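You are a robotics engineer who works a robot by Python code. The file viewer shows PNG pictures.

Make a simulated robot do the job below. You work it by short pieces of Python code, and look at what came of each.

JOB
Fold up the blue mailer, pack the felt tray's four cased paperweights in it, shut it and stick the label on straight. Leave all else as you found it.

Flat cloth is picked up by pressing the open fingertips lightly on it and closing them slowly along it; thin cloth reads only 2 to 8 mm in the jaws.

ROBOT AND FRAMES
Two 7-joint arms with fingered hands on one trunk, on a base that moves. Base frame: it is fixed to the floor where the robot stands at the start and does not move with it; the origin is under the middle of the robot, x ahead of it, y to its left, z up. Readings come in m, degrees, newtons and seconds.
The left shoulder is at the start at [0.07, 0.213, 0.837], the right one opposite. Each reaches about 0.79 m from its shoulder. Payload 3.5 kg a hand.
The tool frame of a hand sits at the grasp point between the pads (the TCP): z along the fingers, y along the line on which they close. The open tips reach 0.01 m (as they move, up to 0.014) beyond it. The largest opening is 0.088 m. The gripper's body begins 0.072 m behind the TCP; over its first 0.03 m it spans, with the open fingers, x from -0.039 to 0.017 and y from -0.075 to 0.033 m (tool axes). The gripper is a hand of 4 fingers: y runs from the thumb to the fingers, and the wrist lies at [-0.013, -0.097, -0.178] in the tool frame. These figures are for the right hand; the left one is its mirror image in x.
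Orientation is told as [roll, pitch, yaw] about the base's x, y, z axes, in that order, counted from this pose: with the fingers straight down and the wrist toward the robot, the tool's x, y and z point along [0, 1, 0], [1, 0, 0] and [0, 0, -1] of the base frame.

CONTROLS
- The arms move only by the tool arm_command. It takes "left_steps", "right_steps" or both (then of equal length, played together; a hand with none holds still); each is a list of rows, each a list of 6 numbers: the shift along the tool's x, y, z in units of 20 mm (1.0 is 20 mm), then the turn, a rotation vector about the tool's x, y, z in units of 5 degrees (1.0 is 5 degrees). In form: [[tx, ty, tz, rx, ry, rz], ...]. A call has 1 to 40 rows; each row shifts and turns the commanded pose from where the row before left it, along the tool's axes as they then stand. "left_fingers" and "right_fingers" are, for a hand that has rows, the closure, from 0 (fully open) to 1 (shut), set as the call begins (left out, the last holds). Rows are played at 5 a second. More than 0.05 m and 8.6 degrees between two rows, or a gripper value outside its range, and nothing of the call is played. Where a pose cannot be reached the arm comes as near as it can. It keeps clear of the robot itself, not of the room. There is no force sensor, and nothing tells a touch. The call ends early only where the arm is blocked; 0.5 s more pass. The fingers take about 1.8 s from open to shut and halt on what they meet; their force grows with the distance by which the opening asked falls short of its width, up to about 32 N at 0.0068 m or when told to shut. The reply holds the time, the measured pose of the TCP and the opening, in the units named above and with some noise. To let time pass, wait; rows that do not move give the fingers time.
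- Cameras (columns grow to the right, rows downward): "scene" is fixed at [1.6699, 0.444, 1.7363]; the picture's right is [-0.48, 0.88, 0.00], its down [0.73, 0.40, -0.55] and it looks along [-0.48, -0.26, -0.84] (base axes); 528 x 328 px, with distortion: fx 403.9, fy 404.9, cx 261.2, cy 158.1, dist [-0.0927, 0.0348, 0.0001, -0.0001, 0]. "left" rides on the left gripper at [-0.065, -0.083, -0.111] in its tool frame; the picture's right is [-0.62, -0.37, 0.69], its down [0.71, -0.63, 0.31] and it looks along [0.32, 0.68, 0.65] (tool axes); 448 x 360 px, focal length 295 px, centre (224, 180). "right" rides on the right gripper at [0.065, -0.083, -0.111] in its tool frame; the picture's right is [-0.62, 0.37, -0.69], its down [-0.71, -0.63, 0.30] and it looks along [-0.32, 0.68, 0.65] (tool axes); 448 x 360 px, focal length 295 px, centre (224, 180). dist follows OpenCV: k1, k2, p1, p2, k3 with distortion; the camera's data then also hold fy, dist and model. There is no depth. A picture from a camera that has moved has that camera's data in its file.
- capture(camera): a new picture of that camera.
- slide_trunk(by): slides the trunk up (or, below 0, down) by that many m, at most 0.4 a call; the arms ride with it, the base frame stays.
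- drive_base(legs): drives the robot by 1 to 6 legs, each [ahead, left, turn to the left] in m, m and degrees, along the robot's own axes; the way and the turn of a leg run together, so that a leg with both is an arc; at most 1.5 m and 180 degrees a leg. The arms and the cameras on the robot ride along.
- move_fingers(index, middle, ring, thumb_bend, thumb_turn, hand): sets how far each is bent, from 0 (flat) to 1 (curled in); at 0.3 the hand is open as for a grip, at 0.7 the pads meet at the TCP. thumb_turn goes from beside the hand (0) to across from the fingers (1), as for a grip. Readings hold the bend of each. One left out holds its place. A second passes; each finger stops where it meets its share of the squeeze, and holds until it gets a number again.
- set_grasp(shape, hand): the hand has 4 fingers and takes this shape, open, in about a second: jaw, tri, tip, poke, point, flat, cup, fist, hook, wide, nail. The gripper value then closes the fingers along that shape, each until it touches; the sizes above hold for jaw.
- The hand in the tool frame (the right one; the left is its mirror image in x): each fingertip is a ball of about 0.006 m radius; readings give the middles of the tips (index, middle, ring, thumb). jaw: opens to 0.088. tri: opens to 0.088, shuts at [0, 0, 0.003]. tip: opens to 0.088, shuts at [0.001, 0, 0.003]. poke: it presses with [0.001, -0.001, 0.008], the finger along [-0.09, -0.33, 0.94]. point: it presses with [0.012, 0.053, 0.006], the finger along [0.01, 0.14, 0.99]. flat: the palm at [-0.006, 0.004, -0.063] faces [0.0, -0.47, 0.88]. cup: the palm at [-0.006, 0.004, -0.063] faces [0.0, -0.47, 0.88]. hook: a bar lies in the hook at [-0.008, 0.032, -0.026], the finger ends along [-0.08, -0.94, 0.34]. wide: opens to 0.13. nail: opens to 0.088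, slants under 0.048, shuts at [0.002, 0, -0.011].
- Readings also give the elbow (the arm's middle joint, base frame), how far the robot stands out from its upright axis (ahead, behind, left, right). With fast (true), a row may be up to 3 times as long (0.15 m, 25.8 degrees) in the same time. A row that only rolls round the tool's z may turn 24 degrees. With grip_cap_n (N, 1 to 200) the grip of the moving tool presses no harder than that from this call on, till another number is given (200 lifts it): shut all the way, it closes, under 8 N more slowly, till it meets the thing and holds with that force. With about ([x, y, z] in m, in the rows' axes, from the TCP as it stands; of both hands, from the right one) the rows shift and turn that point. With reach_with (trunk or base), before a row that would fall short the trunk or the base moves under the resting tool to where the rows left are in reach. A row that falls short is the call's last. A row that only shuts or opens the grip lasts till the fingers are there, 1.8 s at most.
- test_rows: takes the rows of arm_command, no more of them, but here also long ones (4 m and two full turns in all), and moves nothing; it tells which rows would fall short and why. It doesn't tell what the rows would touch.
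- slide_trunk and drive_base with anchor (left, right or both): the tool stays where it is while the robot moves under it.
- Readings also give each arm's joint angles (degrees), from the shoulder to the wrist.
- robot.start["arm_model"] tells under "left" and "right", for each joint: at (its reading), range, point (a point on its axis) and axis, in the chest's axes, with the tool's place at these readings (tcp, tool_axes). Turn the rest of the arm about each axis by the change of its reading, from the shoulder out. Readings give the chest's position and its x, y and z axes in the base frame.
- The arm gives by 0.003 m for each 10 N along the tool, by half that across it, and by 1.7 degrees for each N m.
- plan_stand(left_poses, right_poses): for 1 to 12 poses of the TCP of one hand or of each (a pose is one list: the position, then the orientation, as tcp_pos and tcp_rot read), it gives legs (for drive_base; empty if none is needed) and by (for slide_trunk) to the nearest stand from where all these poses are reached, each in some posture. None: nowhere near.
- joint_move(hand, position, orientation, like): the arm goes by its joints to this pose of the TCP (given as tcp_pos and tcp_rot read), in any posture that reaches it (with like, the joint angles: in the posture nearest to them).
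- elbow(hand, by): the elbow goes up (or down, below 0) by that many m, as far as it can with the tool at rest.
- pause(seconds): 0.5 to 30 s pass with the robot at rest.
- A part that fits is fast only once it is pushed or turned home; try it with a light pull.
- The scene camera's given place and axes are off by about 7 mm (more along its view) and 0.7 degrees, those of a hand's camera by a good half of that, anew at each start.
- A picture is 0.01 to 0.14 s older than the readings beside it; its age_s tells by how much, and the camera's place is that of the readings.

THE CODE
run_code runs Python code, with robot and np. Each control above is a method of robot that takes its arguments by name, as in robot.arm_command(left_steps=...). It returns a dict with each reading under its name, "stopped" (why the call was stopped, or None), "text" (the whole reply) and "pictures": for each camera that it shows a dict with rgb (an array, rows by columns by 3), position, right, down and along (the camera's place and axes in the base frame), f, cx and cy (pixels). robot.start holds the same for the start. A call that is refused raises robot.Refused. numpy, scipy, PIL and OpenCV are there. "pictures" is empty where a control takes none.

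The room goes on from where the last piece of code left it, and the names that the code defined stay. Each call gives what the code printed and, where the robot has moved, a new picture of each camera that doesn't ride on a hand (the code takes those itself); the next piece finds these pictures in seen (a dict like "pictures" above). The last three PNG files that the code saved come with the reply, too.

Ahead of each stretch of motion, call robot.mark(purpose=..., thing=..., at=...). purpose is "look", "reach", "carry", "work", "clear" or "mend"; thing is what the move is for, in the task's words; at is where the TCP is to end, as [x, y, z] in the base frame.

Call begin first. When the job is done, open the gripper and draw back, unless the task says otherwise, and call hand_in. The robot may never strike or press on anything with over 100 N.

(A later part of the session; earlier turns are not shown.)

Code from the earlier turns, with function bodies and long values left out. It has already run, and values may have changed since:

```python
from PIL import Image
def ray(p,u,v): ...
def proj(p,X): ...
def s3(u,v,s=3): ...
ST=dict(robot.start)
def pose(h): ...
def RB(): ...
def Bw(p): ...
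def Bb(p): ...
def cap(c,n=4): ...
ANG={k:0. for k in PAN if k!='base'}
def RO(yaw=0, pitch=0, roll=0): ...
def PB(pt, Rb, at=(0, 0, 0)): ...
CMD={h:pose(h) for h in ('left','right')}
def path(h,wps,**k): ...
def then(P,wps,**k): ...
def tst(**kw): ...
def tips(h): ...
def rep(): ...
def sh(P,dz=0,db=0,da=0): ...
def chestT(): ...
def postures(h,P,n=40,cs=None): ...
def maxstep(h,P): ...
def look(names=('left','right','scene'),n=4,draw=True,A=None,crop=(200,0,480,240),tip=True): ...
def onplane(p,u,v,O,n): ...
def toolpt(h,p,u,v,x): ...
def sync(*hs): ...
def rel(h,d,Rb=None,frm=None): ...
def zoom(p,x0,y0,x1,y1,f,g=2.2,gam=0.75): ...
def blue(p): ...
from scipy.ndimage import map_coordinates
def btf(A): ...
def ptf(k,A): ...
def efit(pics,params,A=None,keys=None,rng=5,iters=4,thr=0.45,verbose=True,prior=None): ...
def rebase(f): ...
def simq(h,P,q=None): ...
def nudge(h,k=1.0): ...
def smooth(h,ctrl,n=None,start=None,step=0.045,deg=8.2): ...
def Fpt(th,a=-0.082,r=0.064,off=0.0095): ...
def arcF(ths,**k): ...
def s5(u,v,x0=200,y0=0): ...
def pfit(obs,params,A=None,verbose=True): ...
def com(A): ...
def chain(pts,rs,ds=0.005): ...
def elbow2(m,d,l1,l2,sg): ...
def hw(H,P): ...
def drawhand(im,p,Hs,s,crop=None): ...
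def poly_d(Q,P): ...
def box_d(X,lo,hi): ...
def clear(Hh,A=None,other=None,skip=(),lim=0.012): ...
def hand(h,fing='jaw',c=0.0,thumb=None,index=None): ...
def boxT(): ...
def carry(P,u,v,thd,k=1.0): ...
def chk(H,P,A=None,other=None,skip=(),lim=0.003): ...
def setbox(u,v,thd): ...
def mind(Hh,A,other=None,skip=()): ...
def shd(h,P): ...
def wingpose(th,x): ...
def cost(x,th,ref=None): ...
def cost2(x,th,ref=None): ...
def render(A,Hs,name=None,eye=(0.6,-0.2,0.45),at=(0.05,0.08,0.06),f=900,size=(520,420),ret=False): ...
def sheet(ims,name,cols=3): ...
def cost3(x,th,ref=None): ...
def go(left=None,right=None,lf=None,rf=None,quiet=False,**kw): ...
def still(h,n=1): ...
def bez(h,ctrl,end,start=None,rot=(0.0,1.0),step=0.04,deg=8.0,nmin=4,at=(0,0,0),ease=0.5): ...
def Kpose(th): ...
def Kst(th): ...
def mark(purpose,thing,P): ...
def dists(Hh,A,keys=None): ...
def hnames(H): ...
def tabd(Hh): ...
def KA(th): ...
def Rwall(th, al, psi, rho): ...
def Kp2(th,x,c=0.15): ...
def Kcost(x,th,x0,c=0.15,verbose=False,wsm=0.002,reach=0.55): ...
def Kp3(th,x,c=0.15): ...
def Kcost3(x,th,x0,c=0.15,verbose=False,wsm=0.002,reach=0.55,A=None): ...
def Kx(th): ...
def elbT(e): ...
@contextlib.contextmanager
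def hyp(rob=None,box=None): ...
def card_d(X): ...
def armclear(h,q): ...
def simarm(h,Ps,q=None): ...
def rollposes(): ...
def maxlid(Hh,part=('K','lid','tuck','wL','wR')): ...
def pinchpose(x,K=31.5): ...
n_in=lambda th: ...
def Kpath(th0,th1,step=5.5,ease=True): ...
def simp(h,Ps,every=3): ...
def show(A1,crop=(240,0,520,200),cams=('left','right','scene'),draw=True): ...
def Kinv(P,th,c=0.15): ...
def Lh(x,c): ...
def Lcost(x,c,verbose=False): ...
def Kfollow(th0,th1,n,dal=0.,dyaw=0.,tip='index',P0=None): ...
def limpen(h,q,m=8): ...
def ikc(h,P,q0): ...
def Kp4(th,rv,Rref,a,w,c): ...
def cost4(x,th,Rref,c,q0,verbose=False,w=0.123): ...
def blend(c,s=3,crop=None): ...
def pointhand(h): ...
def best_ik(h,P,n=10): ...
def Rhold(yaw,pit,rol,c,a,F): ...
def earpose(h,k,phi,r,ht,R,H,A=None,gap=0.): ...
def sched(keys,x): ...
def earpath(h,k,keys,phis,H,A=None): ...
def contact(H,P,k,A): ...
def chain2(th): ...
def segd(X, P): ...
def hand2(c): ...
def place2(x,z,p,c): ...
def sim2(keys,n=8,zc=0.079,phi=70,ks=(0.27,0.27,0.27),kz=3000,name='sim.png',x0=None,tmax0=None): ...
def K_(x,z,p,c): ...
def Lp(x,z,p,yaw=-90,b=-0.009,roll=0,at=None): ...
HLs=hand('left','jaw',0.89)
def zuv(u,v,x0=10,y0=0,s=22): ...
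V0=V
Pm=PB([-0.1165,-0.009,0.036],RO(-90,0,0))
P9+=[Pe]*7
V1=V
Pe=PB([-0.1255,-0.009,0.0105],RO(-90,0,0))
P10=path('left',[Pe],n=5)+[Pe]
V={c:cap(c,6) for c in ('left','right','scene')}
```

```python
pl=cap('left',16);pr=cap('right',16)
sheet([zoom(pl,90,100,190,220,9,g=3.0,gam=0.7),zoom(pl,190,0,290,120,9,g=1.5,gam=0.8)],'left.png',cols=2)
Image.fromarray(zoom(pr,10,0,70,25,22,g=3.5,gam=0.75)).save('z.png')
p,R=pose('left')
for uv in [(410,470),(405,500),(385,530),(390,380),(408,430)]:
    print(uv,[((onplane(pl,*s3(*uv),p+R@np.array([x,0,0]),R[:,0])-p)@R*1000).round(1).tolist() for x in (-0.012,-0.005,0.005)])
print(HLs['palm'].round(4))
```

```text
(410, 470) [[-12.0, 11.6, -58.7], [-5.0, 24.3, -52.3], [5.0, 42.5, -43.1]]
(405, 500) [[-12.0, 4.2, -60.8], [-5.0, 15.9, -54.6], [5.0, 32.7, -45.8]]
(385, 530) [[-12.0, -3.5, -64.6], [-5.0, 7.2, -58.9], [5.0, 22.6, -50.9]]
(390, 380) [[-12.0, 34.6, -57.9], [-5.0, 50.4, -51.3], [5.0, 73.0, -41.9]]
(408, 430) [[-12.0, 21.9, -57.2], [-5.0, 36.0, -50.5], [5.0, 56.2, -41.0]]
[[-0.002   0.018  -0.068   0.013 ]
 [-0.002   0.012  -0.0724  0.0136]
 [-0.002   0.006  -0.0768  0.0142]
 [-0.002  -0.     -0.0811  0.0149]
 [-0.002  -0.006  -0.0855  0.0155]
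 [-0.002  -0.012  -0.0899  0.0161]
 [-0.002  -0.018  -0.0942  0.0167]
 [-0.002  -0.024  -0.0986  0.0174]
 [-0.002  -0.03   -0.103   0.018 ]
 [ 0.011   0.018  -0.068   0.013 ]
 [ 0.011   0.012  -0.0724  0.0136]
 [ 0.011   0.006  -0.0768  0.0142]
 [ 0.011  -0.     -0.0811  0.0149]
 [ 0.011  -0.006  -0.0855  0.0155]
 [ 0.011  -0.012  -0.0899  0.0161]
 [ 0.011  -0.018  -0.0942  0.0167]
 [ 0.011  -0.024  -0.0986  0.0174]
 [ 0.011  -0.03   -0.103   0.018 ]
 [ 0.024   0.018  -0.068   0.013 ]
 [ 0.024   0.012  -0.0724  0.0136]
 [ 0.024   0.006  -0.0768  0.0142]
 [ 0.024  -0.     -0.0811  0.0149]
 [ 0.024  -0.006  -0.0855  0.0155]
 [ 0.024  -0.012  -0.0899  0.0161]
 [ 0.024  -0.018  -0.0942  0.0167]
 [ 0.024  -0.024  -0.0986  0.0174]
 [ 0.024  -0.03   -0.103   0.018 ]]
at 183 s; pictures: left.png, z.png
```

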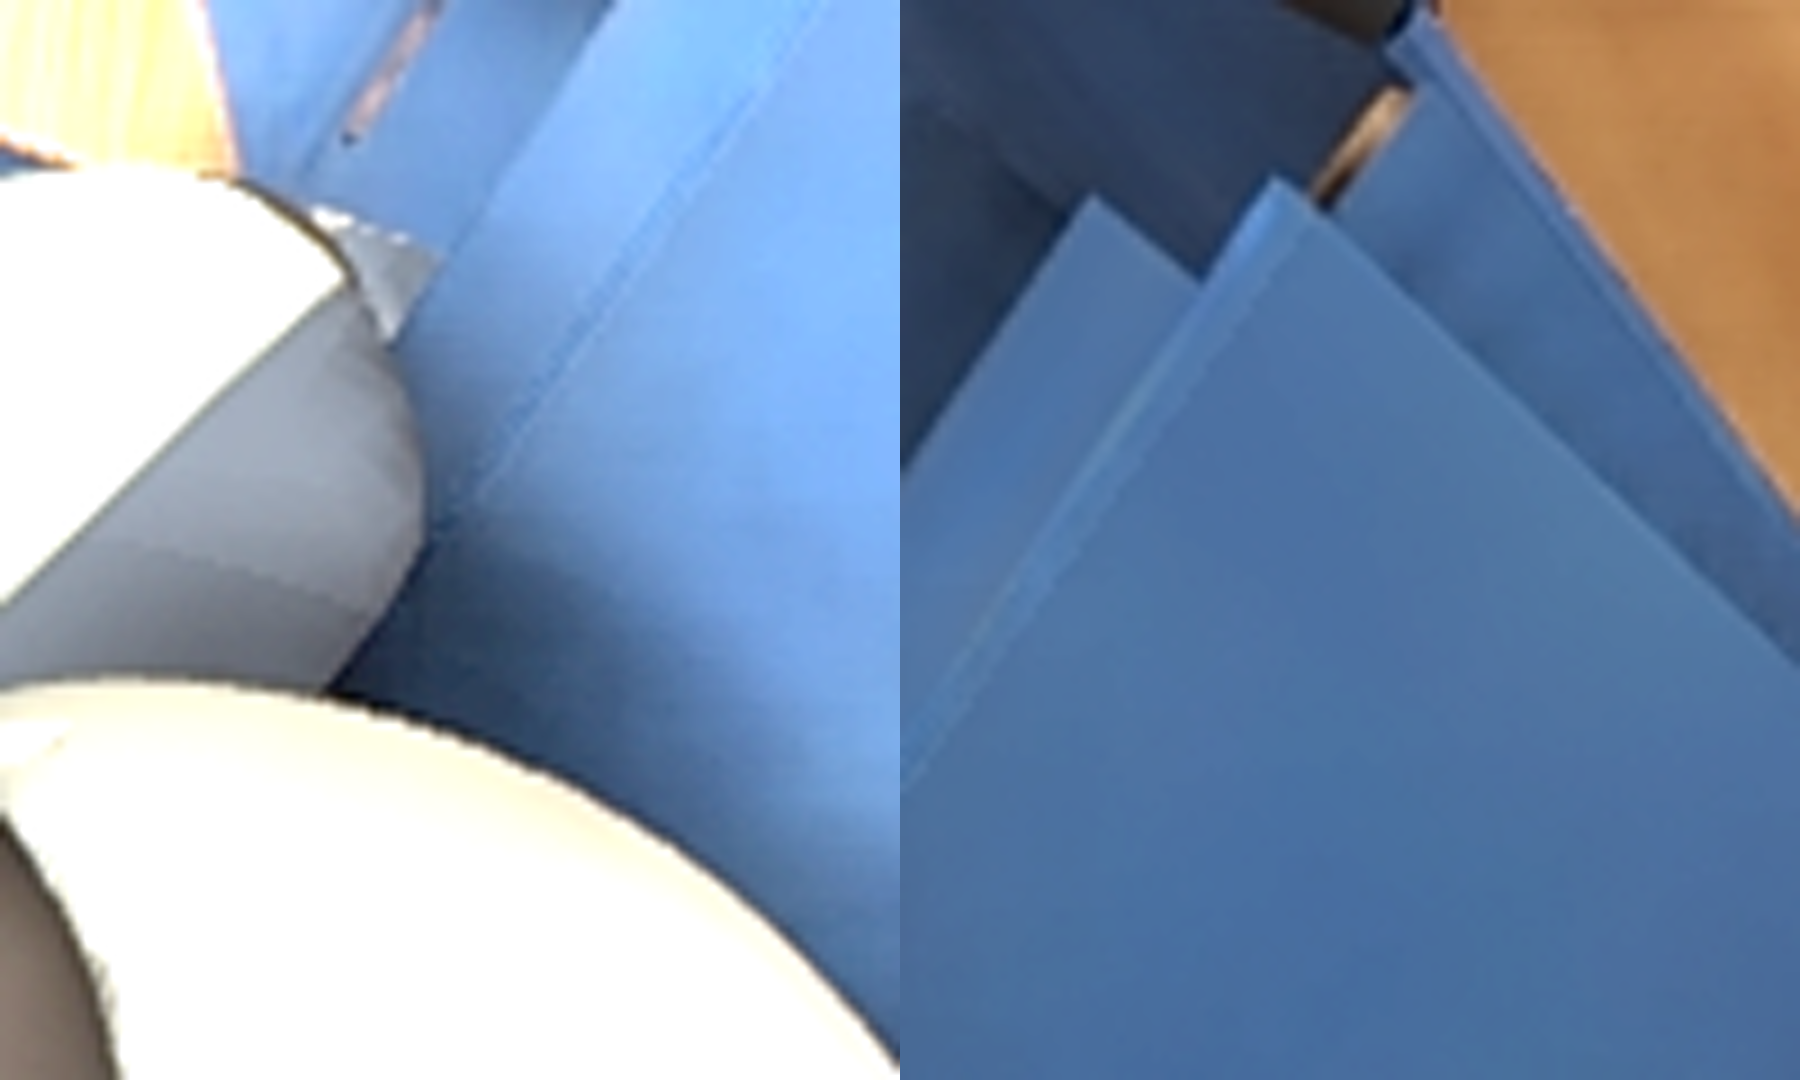

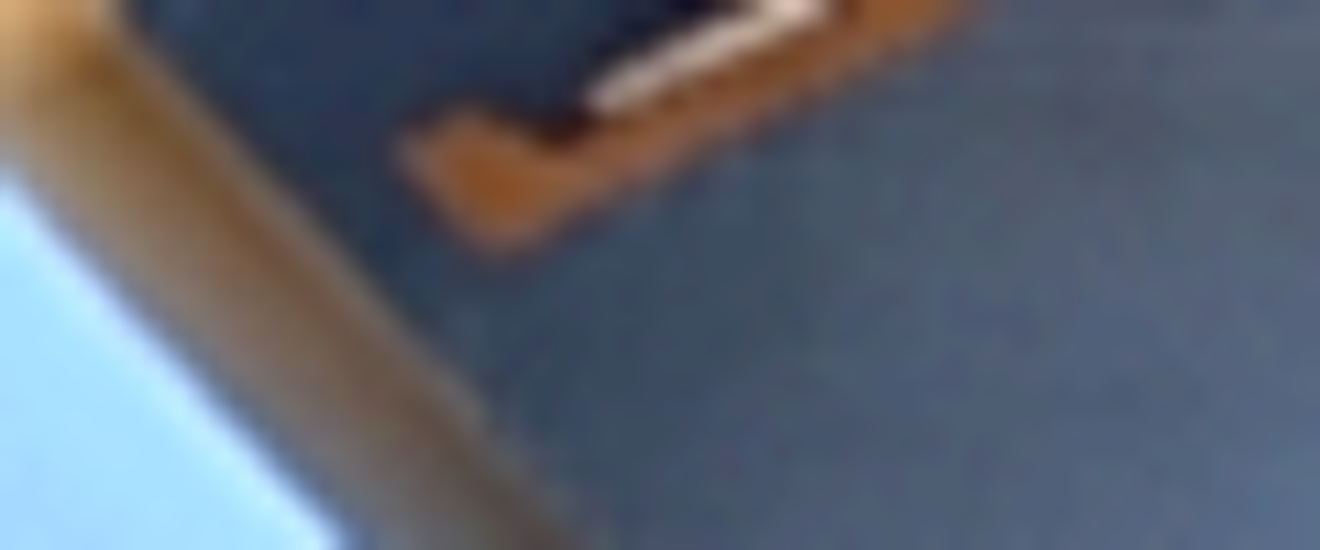

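```python
def zz(u,v): return (190+(u-900+.5)/9-.5,(v+.5)/9-.5)
def az(p,uv):
    o,r=ray(p,*uv);ob=Bb(o);rb=RB().T@r;return ob,rb
for nm,uv in dict(A=zz(1315,205),A2=zz(900,790),B=zz(1277,178),B2=zz(1205,282),C=zz(1093,192),C2=zz(900,470),root=s3(1025,381),root2=s3(495,939),Ftop=zz(1425,5),eartop=zz(1410,90),eartop2=zz(1335,215)).items():
    ob,rb=az(pl,uv);ang=np.degrees(np.arctan2(-rb[2],rb[0]))
    print(nm,round(ang,2),'z at a=-120:',round((ob[2]+(-0.120-ob[0])*rb[2]/rb[0])*1e3,1),'at -116.4:',round((ob[2]+(-0.1164-ob[0])*rb[2]/rb[0])*1e3,1),'at -110.5:',round((ob[2]+(-0.1105-ob[0])*rb[2]/rb[0])*1e3,1),'b',round((ob[1]+(-0.117-ob[0])*rb[1]/rb[0])*1e3,1))
print(ob)
```

```text
A 26.86 z at a=-120: 77.3 at -116.4: 75.5 at -110.5: 72.5 b -79.2
A2 26.79 z at a=-120: 77.5 at -116.4: 75.7 at -110.5: 72.7 b -54.2
B 26.01 z at a=-120: 79.0 at -116.4: 77.3 at -110.5: 74.4 b -79.0
B2 26.01 z at a=-120: 79.0 at -116.4: 77.3 at -110.5: 74.4 b -74.9
C 23.39 z at a=-120: 84.0 at -116.4: 82.5 at -110.5: 79.9 b -74.7
C2 23.29 z at a=-120: 84.2 at -116.4: 82.7 at -110.5: 80.2 b -63.6
root 52.9 z at a=-120: 3.4 at -116.4: -1.3 at -110.5: -9.1 b -78.1
root2 53.31 z at a=-120: 1.6 at -116.4: -3.2 at -110.5: -11.1 b 80.6
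Ftop 26.42 z at a=-120: 78.2 at -116.4: 76.4 at -110.5: 73.5 b -86.1
eartop 27.07 z at a=-120: 76.9 at -116.4: 75.1 at -110.5: 72.1 b -83.9
eartop2 27.27 z at a=-120: 76.5 at -116.4: 74.7 at -110.5: 71.6 b -79.4
[-0.2106086  -0.07241031  0.12323753]
at 183 s; pictures: none, as the robot has not moved
```

```python
def stripC(pl):
    # angular position of the strip's inner edge: strongest dark-to-bright step along a few picture rows
    out=[]
    g=pl['rgb'].astype(float).mean(2)
    for b in (-0.068,-0.06,-0.052):
        zs=np.arange(0.074,0.084,0.0001);uv=proj(pl,Bw(np.c_[np.full(len(zs),-0.1095),np.full(len(zs),b),zs]))
        v=map_coordinates(g,[uv[:,1],uv[:,0]],order=1);d=v[:-8]-v[8:];out.append(round(zs[d.argmax()+4]*1e3,1))
    return out
print(stripC(pl))
V1=V
Pe=PB([-0.1260,-0.009,0.009],RO(-90,0,0))
P11=path('left',[Pe],n=2)+[Pe]*4
go(left=P11,lf=1.0,grip_cap_n=11)
print(ST['left_fingertips'])
V={c:cap(c,6) for c in ('left','right','scene')};print(stripC(V['left']))
show(ANG,cams=('left',))
sheet([zoom(V1['right'],0,0,80,60,10,g=3,gam=0.7),zoom(V['right'],0,0,80,60,10,g=3,gam=0.7),zoom(V1['scene'],325,15,405,75,10,g=2.5),zoom(V['scene'],325,15,405,75,10,g=2.5)],'z.png',cols=2)
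```

```text
[np.float64(79.5), np.float64(79.5), np.float64(82.2)]
left tcp [-0.1255 -0.0072  0.0176] err mm [0.5 1.8 8.6] deg [ 0.6 -0.6 -0.4] gap 0.0151 bend [0.56, 0.58, 0.57, 0.75, 1.0] 
   tips [[-103.6, -12.4, 14.6], [-105.3, 1.4, 15.1], [-105.9, 15.7, 18.4], [-122.9, -8.1, 17.7]] q [102.0, 43.8, 31.0, 102.0, 6.3, -19.1, -119.2] elbow [-0.36 -0.12  0.43]
right tcp [ 0.0395 -0.0771  0.0341] err mm [ 2.  -0.9  1.6] deg [ 2.9 -0.3 -0.1] gap 0.0738 bend [0.2, 0.14, 0.2, 0.48, 1.0] 
   tips [[28.5, -20.2, 14.6], [47.8, -9.8, 9.1], [60.3, -16.9, 13.5], [51.8, -99.7, 43.3]] q [113.3, -11.6, 37.3, 113.2, 30.1, 12.7, 20.7] elbow [ 0.19 -0.1   0.5 ]
t 184.3 chest z 1.1841
[[-0.0051, 0.0219, 0.0032], [0.0087, 0.0201, 0.0028], [0.023, 0.0195, -0.0004], [-0.0009, 0.0026, -0.0001]]
[np.float64(77.9), np.float64(78.0), np.float64(82.5)]
at 184 s; pictures: scene, left.png, z.png
```

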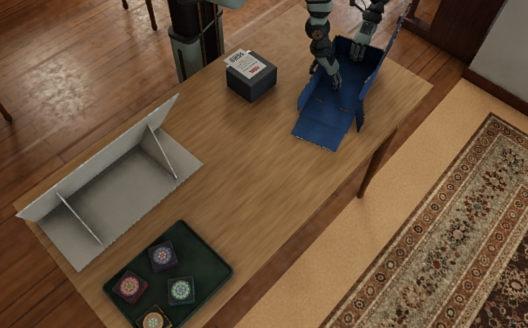

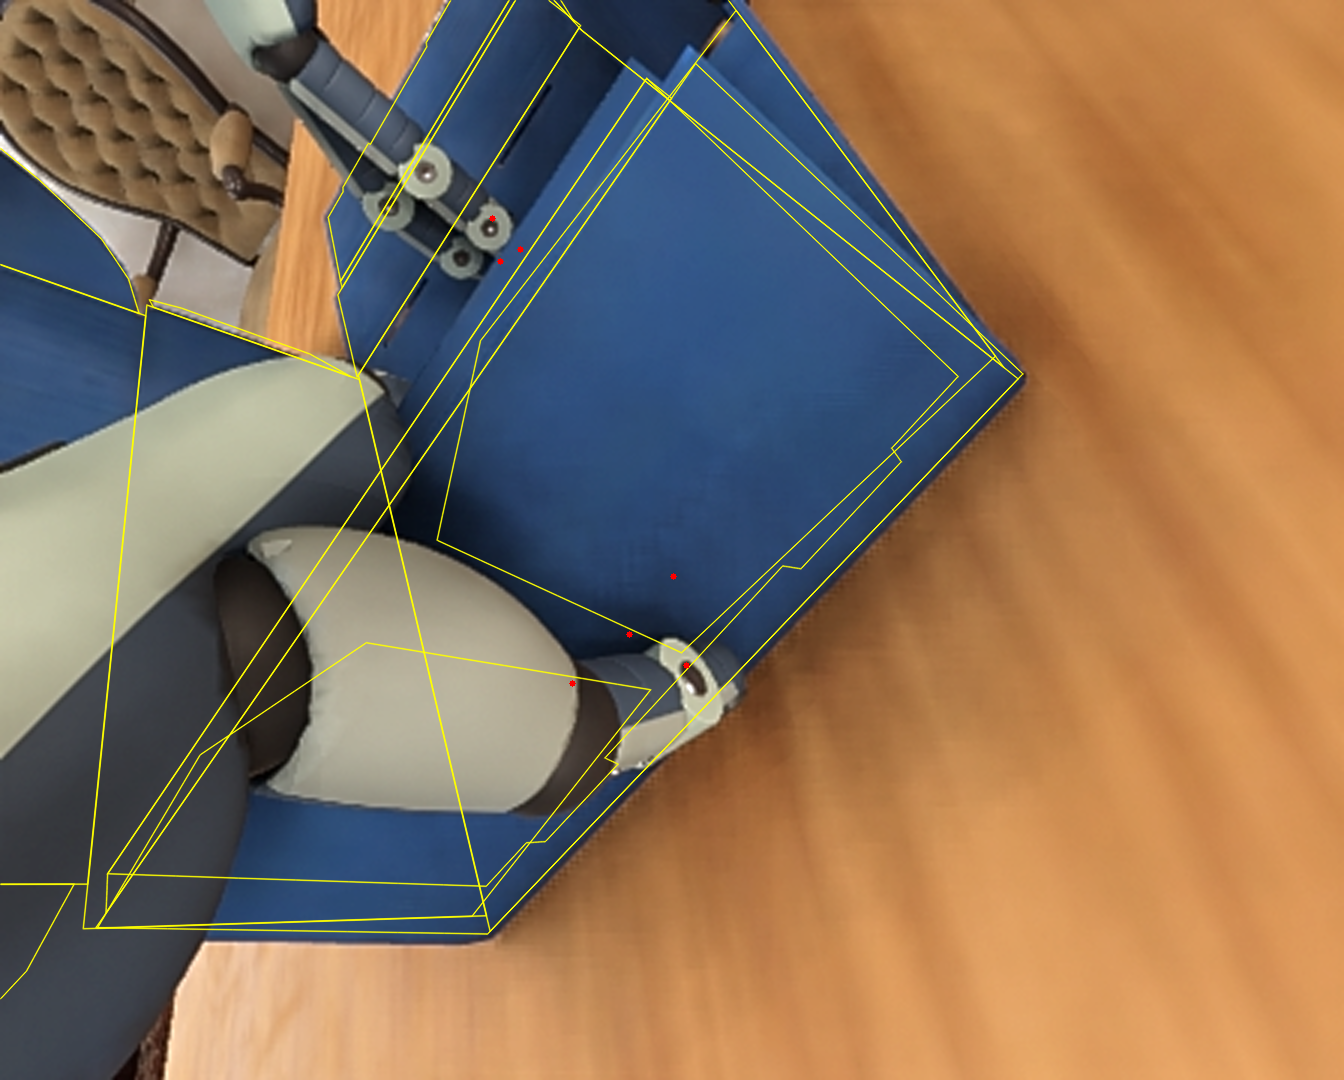

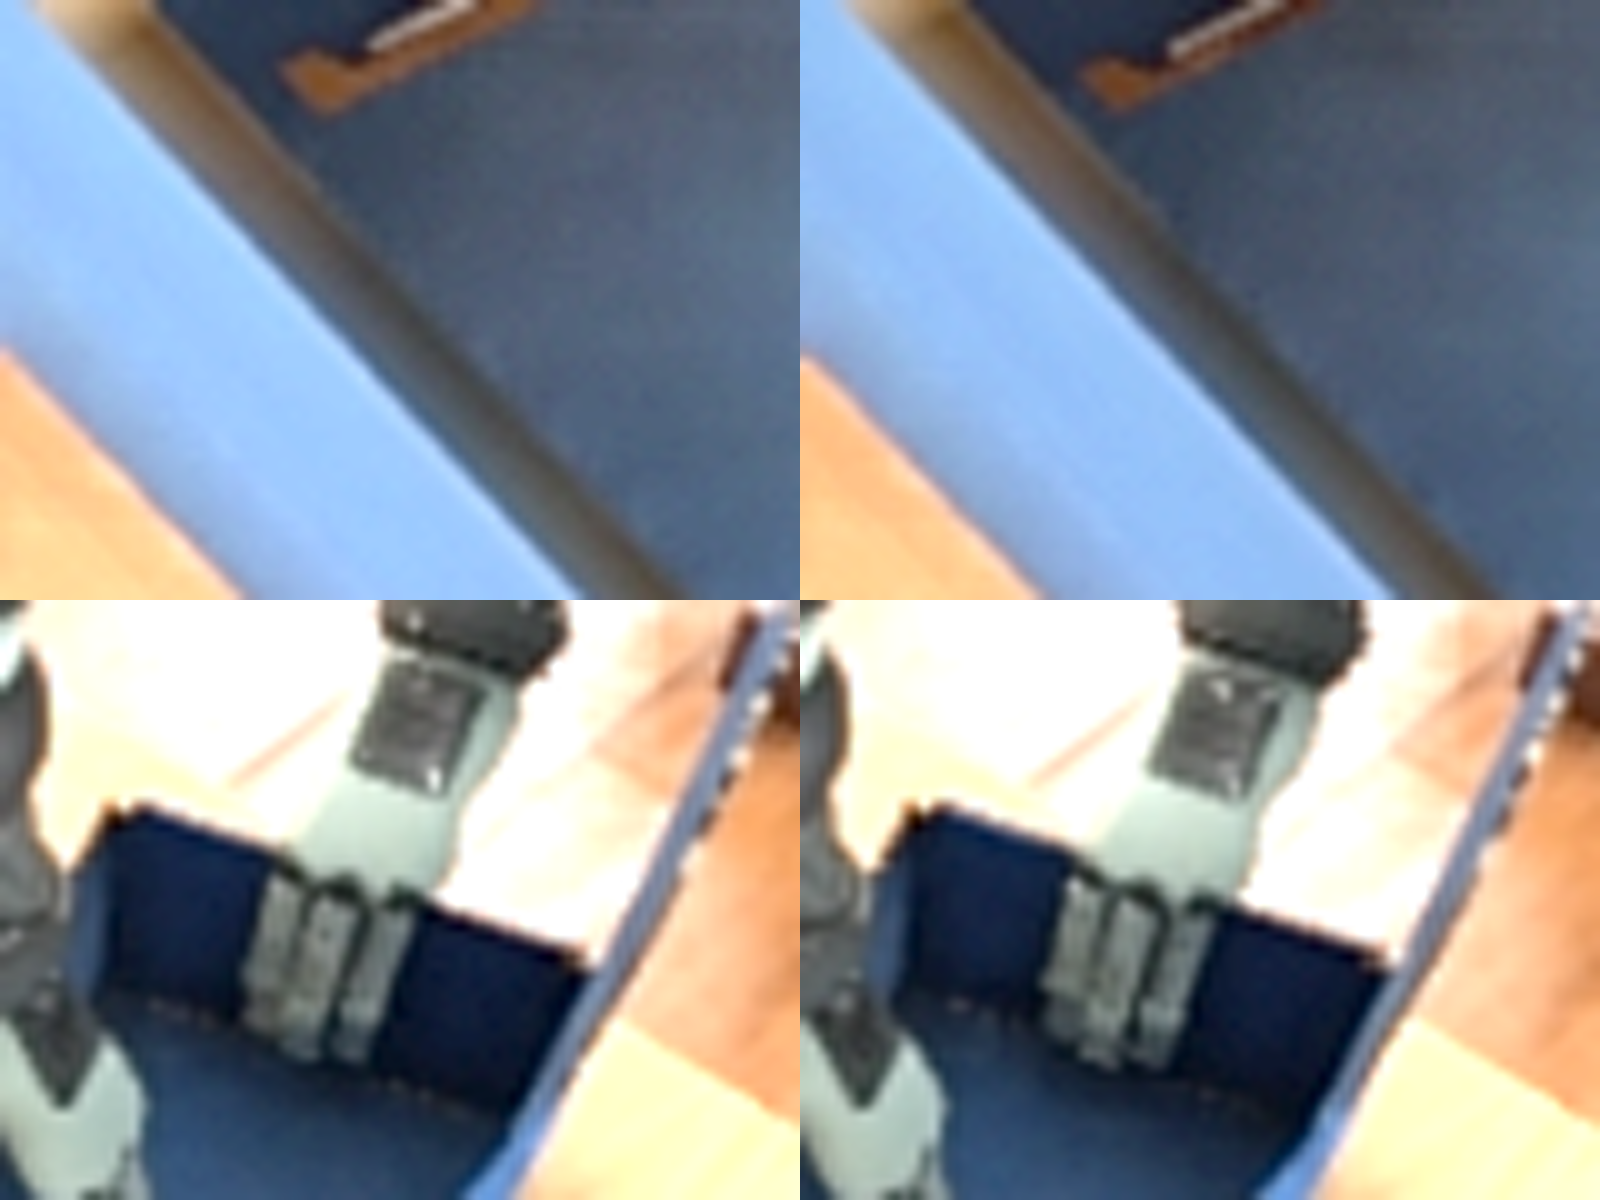

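```python
pl2=cap('left',16);pr2=cap('right',16)
sheet([zoom(pl,190,0,270,70,10,g=1.8,gam=0.8),zoom(pl2,190,0,270,70,10,g=1.8,gam=0.8)],'left.png',cols=2)
sheet([zoom(pr,10,0,70,25,22,g=3.5,gam=0.75),zoom(pr2,10,0,70,25,22,g=3.5,gam=0.75)],'z.png',cols=1)
```

```text
at 184 s; pictures: left.png, z.png
```

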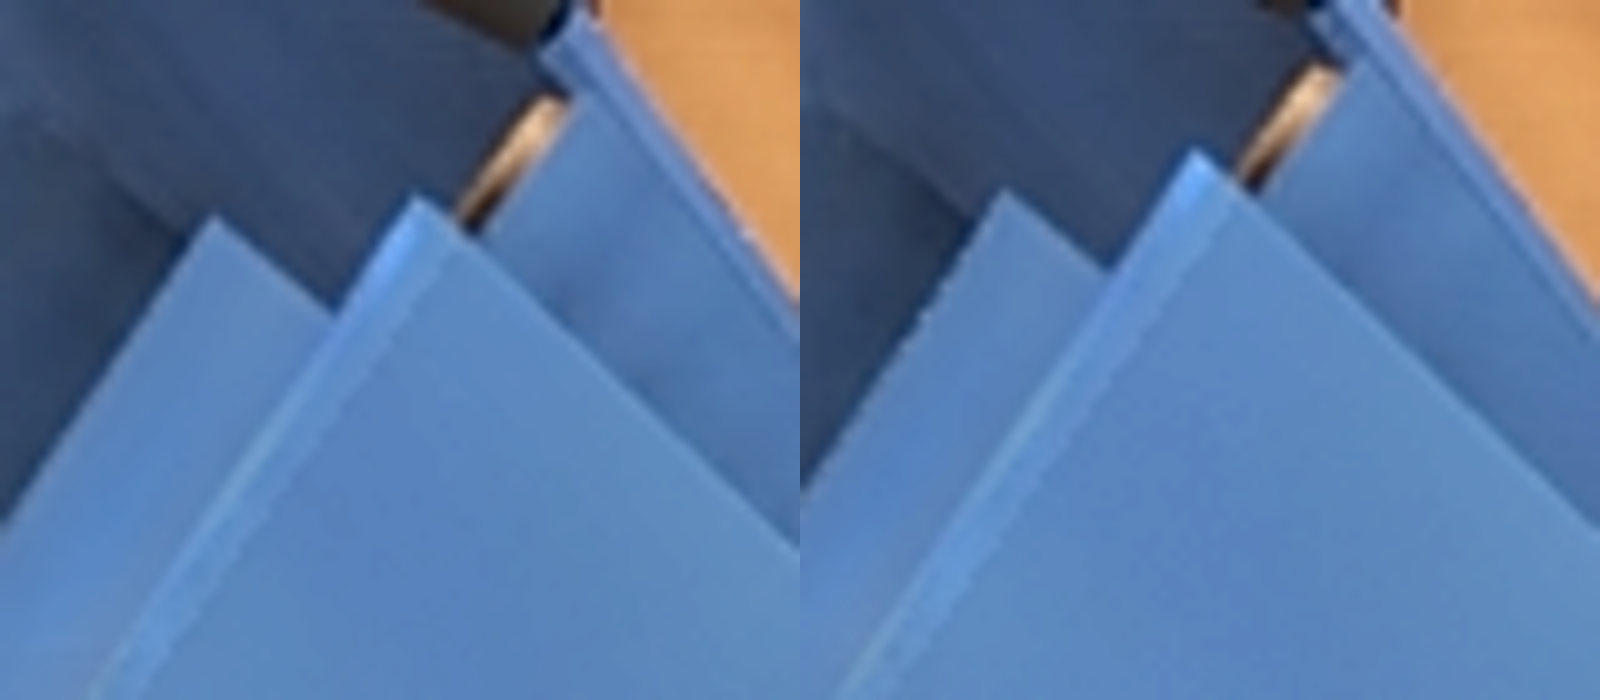

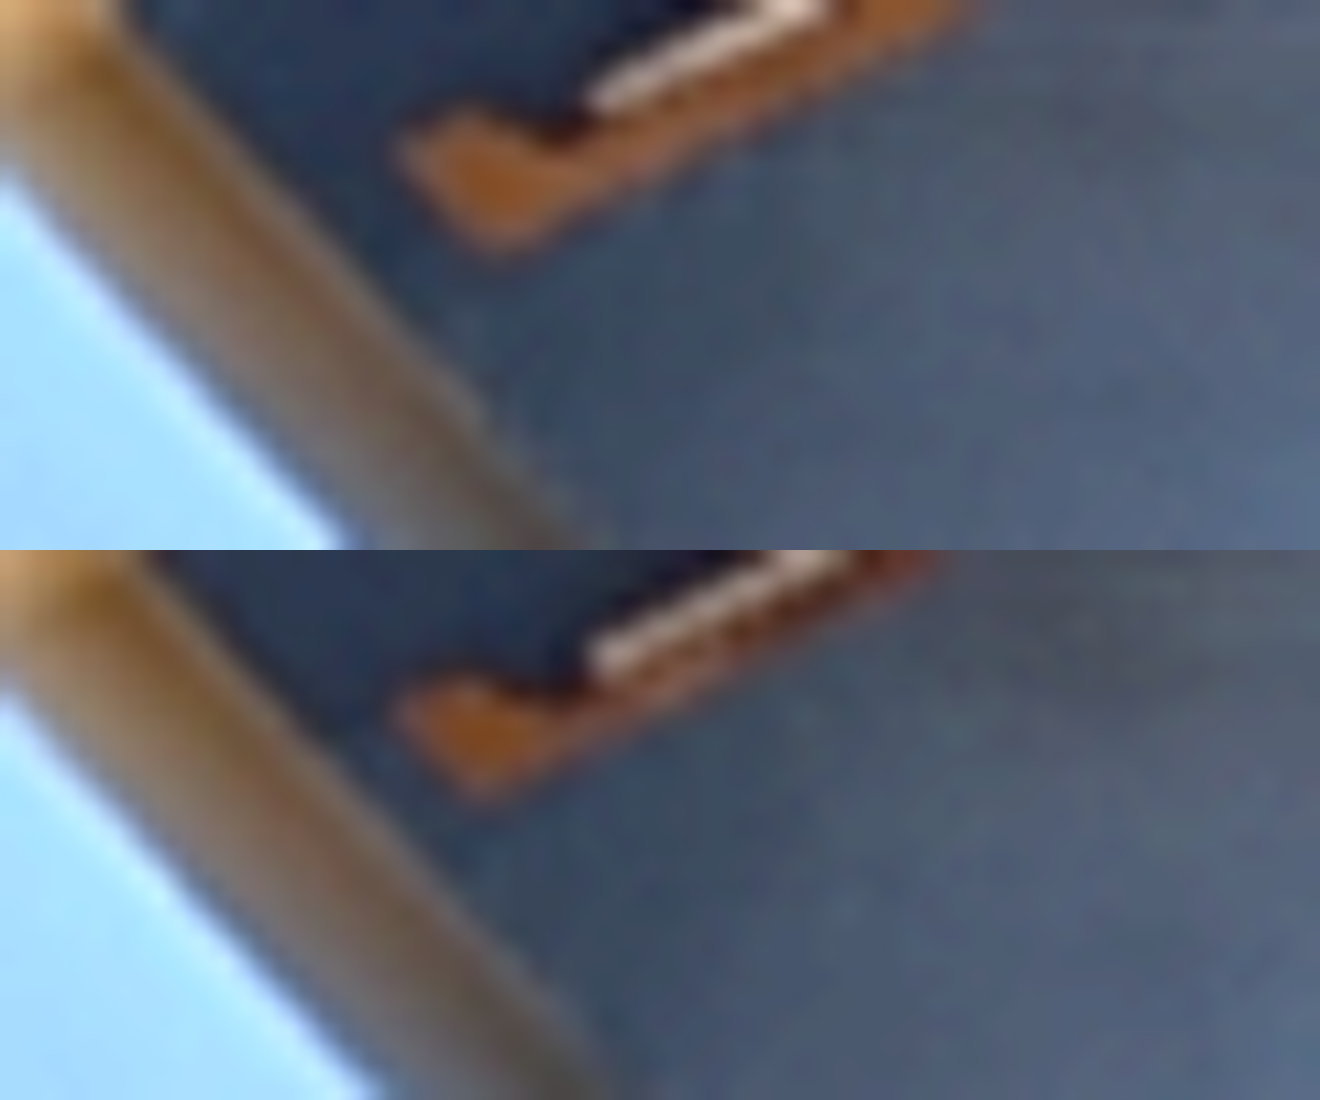

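```python
Pe=PB([-0.1255,-0.009,0.003],RO(-90,0,0))
P12=path('left',[Pe],n=4)+[Pe]
go(left=P12)
print(ST['left_fingertips'])
pl3=cap('left',12);pr3=cap('right',12)
sheet([zoom(pl2,190,0,270,70,10,g=1.8,gam=0.8),zoom(pl3,190,0,270,70,10,g=1.8,gam=0.8)],'left.png',cols=2)
sheet([zoom(pr2,10,0,70,25,22,g=3.5,gam=0.75),zoom(pr3,10,0,70,25,22,g=3.5,gam=0.75)],'z.png',cols=1)
```

```text
left tcp [-0.1267 -0.0075  0.0154] err mm [-1.2  1.5 12.4] deg [ 0.8 -1.  -0.4] gap 0.0147 bend [0.57, 0.58, 0.57, 0.74, 1.0] 
   tips [[-104.8, -12.7, 12.5], [-106.6, 0.6, 13.6], [-105.8, 15.6, 16.1], [-124.1, -8.4, 15.5]] q [101.6, 43.7, 31.1, 101.5, 5.8, -19.3, -119.3] elbow [-0.35 -0.12  0.42]
right tcp [ 0.0388 -0.0784  0.0356] err mm [ 1.3 -2.2  3.1] deg [ 2.9 -0.3 -0.1] gap 0.0742 bend [0.2, 0.14, 0.2, 0.47, 1.0] 
   tips [[27.8, -21.4, 16.1], [47.8, -8.9, 10.8], [59.5, -18.2, 15.0], [51.1, -101.0, 44.8]] q [113.2, -11.6, 37.3, 113.1, 30.1, 12.6, 20.6] elbow [ 0.19 -0.1   0.5 ]
t 185.6 chest z 1.1843
[[-0.0051, 0.0219, 0.0032], [0.0082, 0.02, 0.0023], [0.0233, 0.0208, 0.0], [-0.0009, 0.0026, -0.0001]]
at 186 s; pictures: scene, left.png, z.png
```

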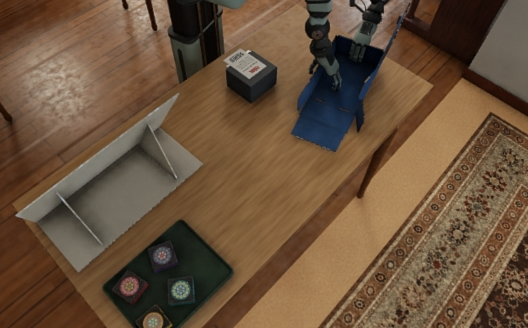

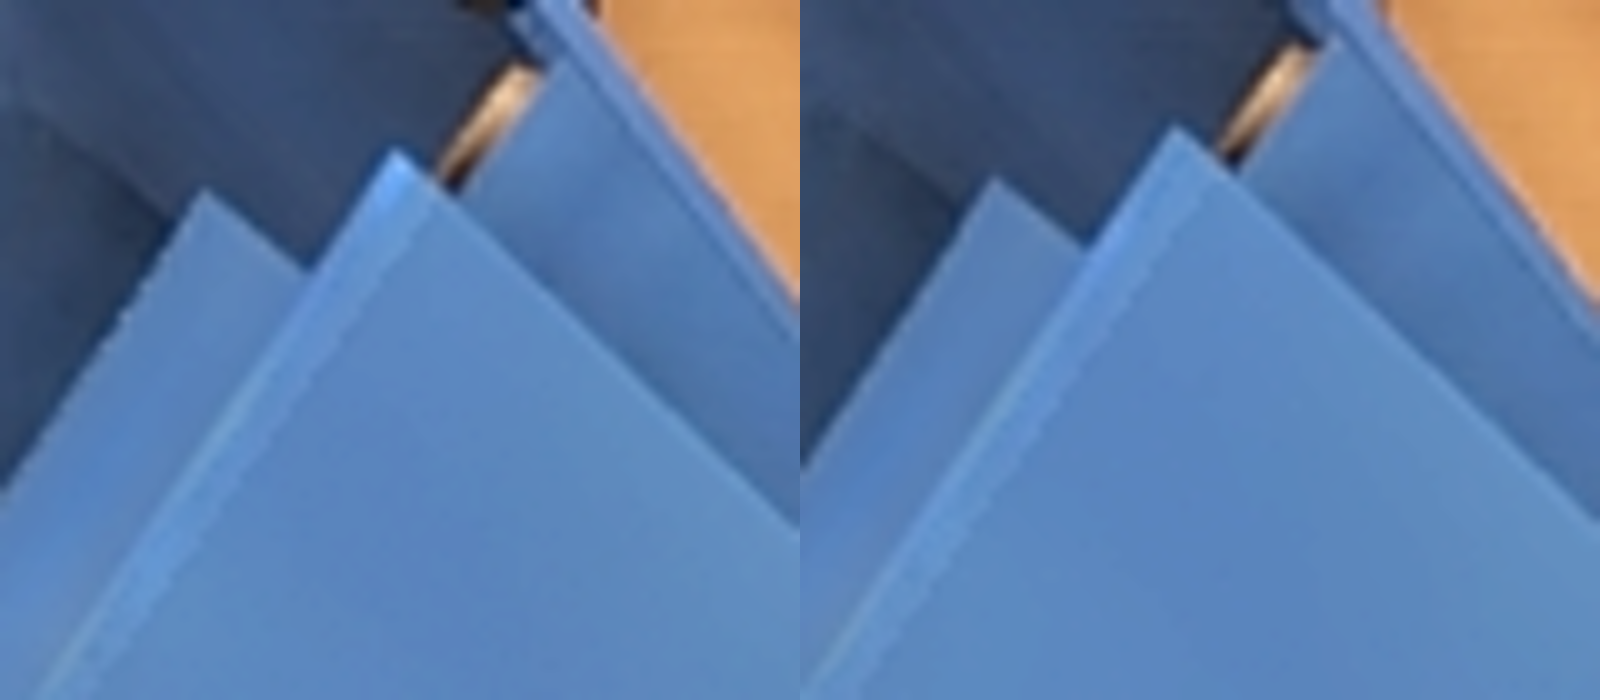

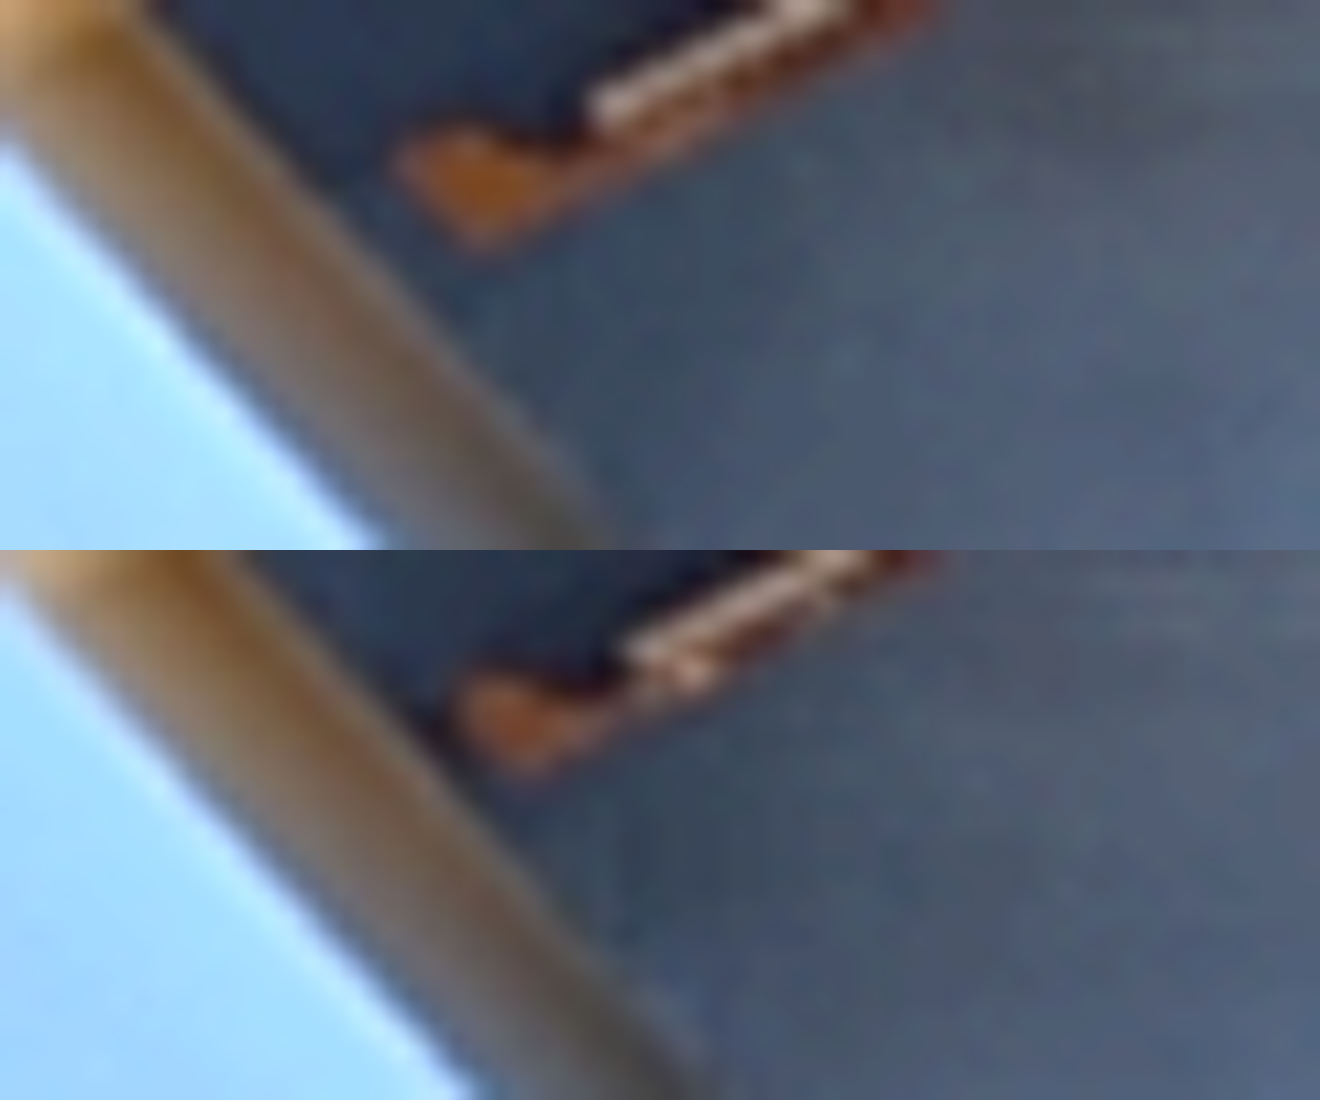

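```python
Pe=PB([-0.1258,-0.0085,0.0185],RO(-90,0,0))
P13=path('left',[Pe],n=3)+[Pe]
go(left=P13)
print(ST['left_fingertips'])
pl4=cap('left',12);pr4=cap('right',12)
sheet([zoom(pl3,190,0,270,70,10,g=1.8,gam=0.8),zoom(pl4,190,0,270,70,10,g=1.8,gam=0.8)],'left.png',cols=2)
sheet([zoom(pr3,10,0,70,25,22,g=3.5,gam=0.75),zoom(pr4,10,0,70,25,22,g=3.5,gam=0.75)],'z.png',cols=1)
```

```text
left tcp [-0.1274 -0.0075  0.0186] err mm [-1.6  1.   0.1] deg [ 0.3 -0.1 -0.4] gap 0.0116 bend [0.57, 0.57, 0.57, 0.7, 1.0] 
   tips [[-105.6, -12.7, 15.4], [-107.4, 0.6, 16.4], [-106.5, 15.7, 18.8], [-124.4, -7.9, 17.3]] q [103.1, 43.7, 30.5, 102.9, 6.9, -18.7, -118.6] elbow [-0.36 -0.12  0.43]
right tcp [ 0.0384 -0.0773  0.0344] err mm [ 0.9 -1.   1.9] deg [ 2.9 -0.3 -0.1] gap 0.0738 bend [0.2, 0.15, 0.2, 0.48, 1.0] 
   tips [[27.4, -20.3, 14.9], [45.6, -9.8, 9.3], [59.2, -17.0, 13.8], [50.7, -99.9, 43.6]] q [113.6, -11.7, 37.5, 113.5, 30.2, 12.8, 20.9] elbow [ 0.19 -0.1   0.5 ]
t 187.0 chest z 1.1833
[[-0.0051, 0.0219, 0.0032], [0.0082, 0.02, 0.0023], [0.0233, 0.0208, 0.0], [-0.0004, 0.003, 0.0013]]
at 187 s; pictures: scene, left.png, z.png
```

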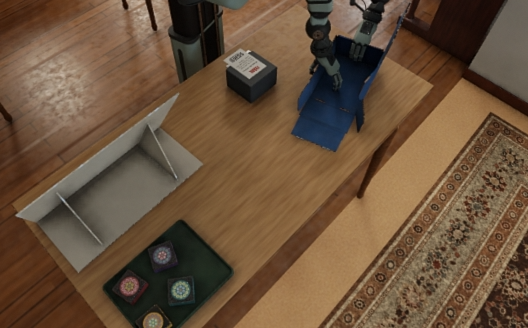

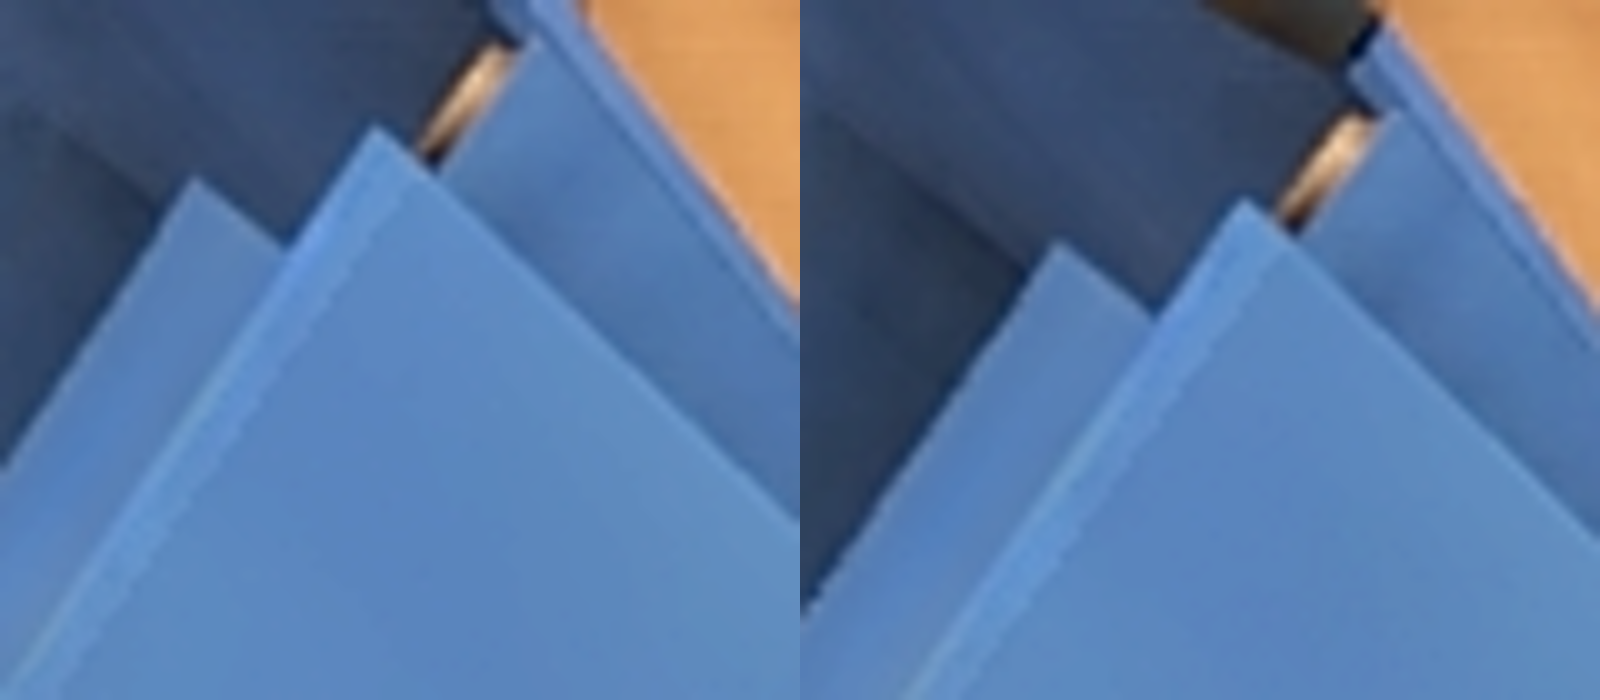

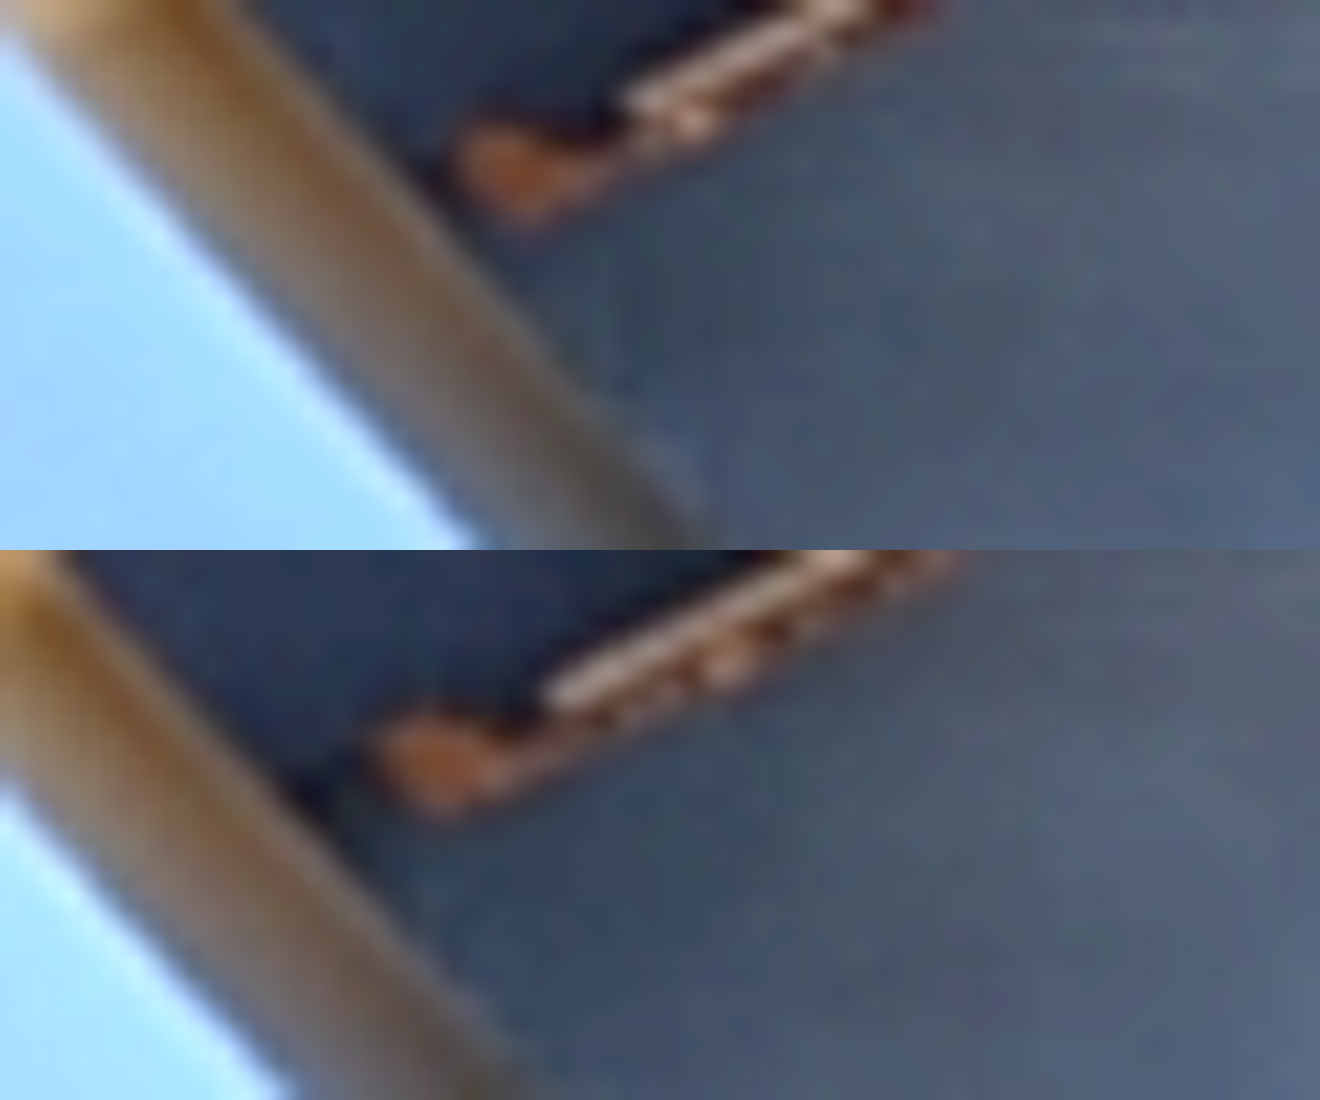

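```python
Pm=PB([-0.1235,-0.009,0.030],RO(-90,0,0));Pe=PB([-0.1153,-0.009,0.058],RO(-90,0,0))
P8=[CMD['left']]+path('left',[Pm],n=2);P8=then(P8,[Pe],n=4)
mark('work','left side wall of the blue mailer',P8)
go(left=P8,lf=0.5)
V={c:cap(c,8) for c in ('left','right','scene')}
show(ANG,cams=('left',))
sheet([zoom(pr4,0,0,80,60,10,g=3,gam=0.7),zoom(V['right'],0,0,80,60,10,g=3,gam=0.7),zoom(V0['scene'],325,15,405,75,10,g=2.5),zoom(V['scene'],325,15,405,75,10,g=2.5)],'z.png',cols=2)
```

```text
left tcp [-0.1169 -0.0091  0.058 ] err mm [-1.6 -0.1 -0. ] deg [ 0.4 -0.  -0.1] gap 0.0439 bend [0.5, 0.5, 0.5, 0.5, 1.0] 
   tips [[-88.0, -14.2, 54.1], [-88.5, 0.2, 56.2], [-87.4, 14.1, 58.8], [-145.6, -8.6, 55.0]] q [110.3, 44.5, 30.5, 108.2, 10.1, -18.7, -115.1] elbow [-0.36 -0.12  0.46]
right tcp [ 0.0384 -0.0774  0.0343] err mm [ 0.9 -1.1  1.8] deg [ 3.  -0.4 -0.1] gap 0.0738 bend [0.2, 0.15, 0.2, 0.48, 1.0] 
   tips [[27.5, -20.4, 14.9], [45.7, -9.9, 9.4], [59.2, -17.1, 13.8], [50.7, -100.0, 43.4]] q [113.5, -11.8, 37.5, 113.5, 30.3, 12.9, 21.0] elbow [ 0.19 -0.1   0.5 ]
t 189.9 chest z 1.1833
at 190 s; pictures: scene, left.png, z.png
```

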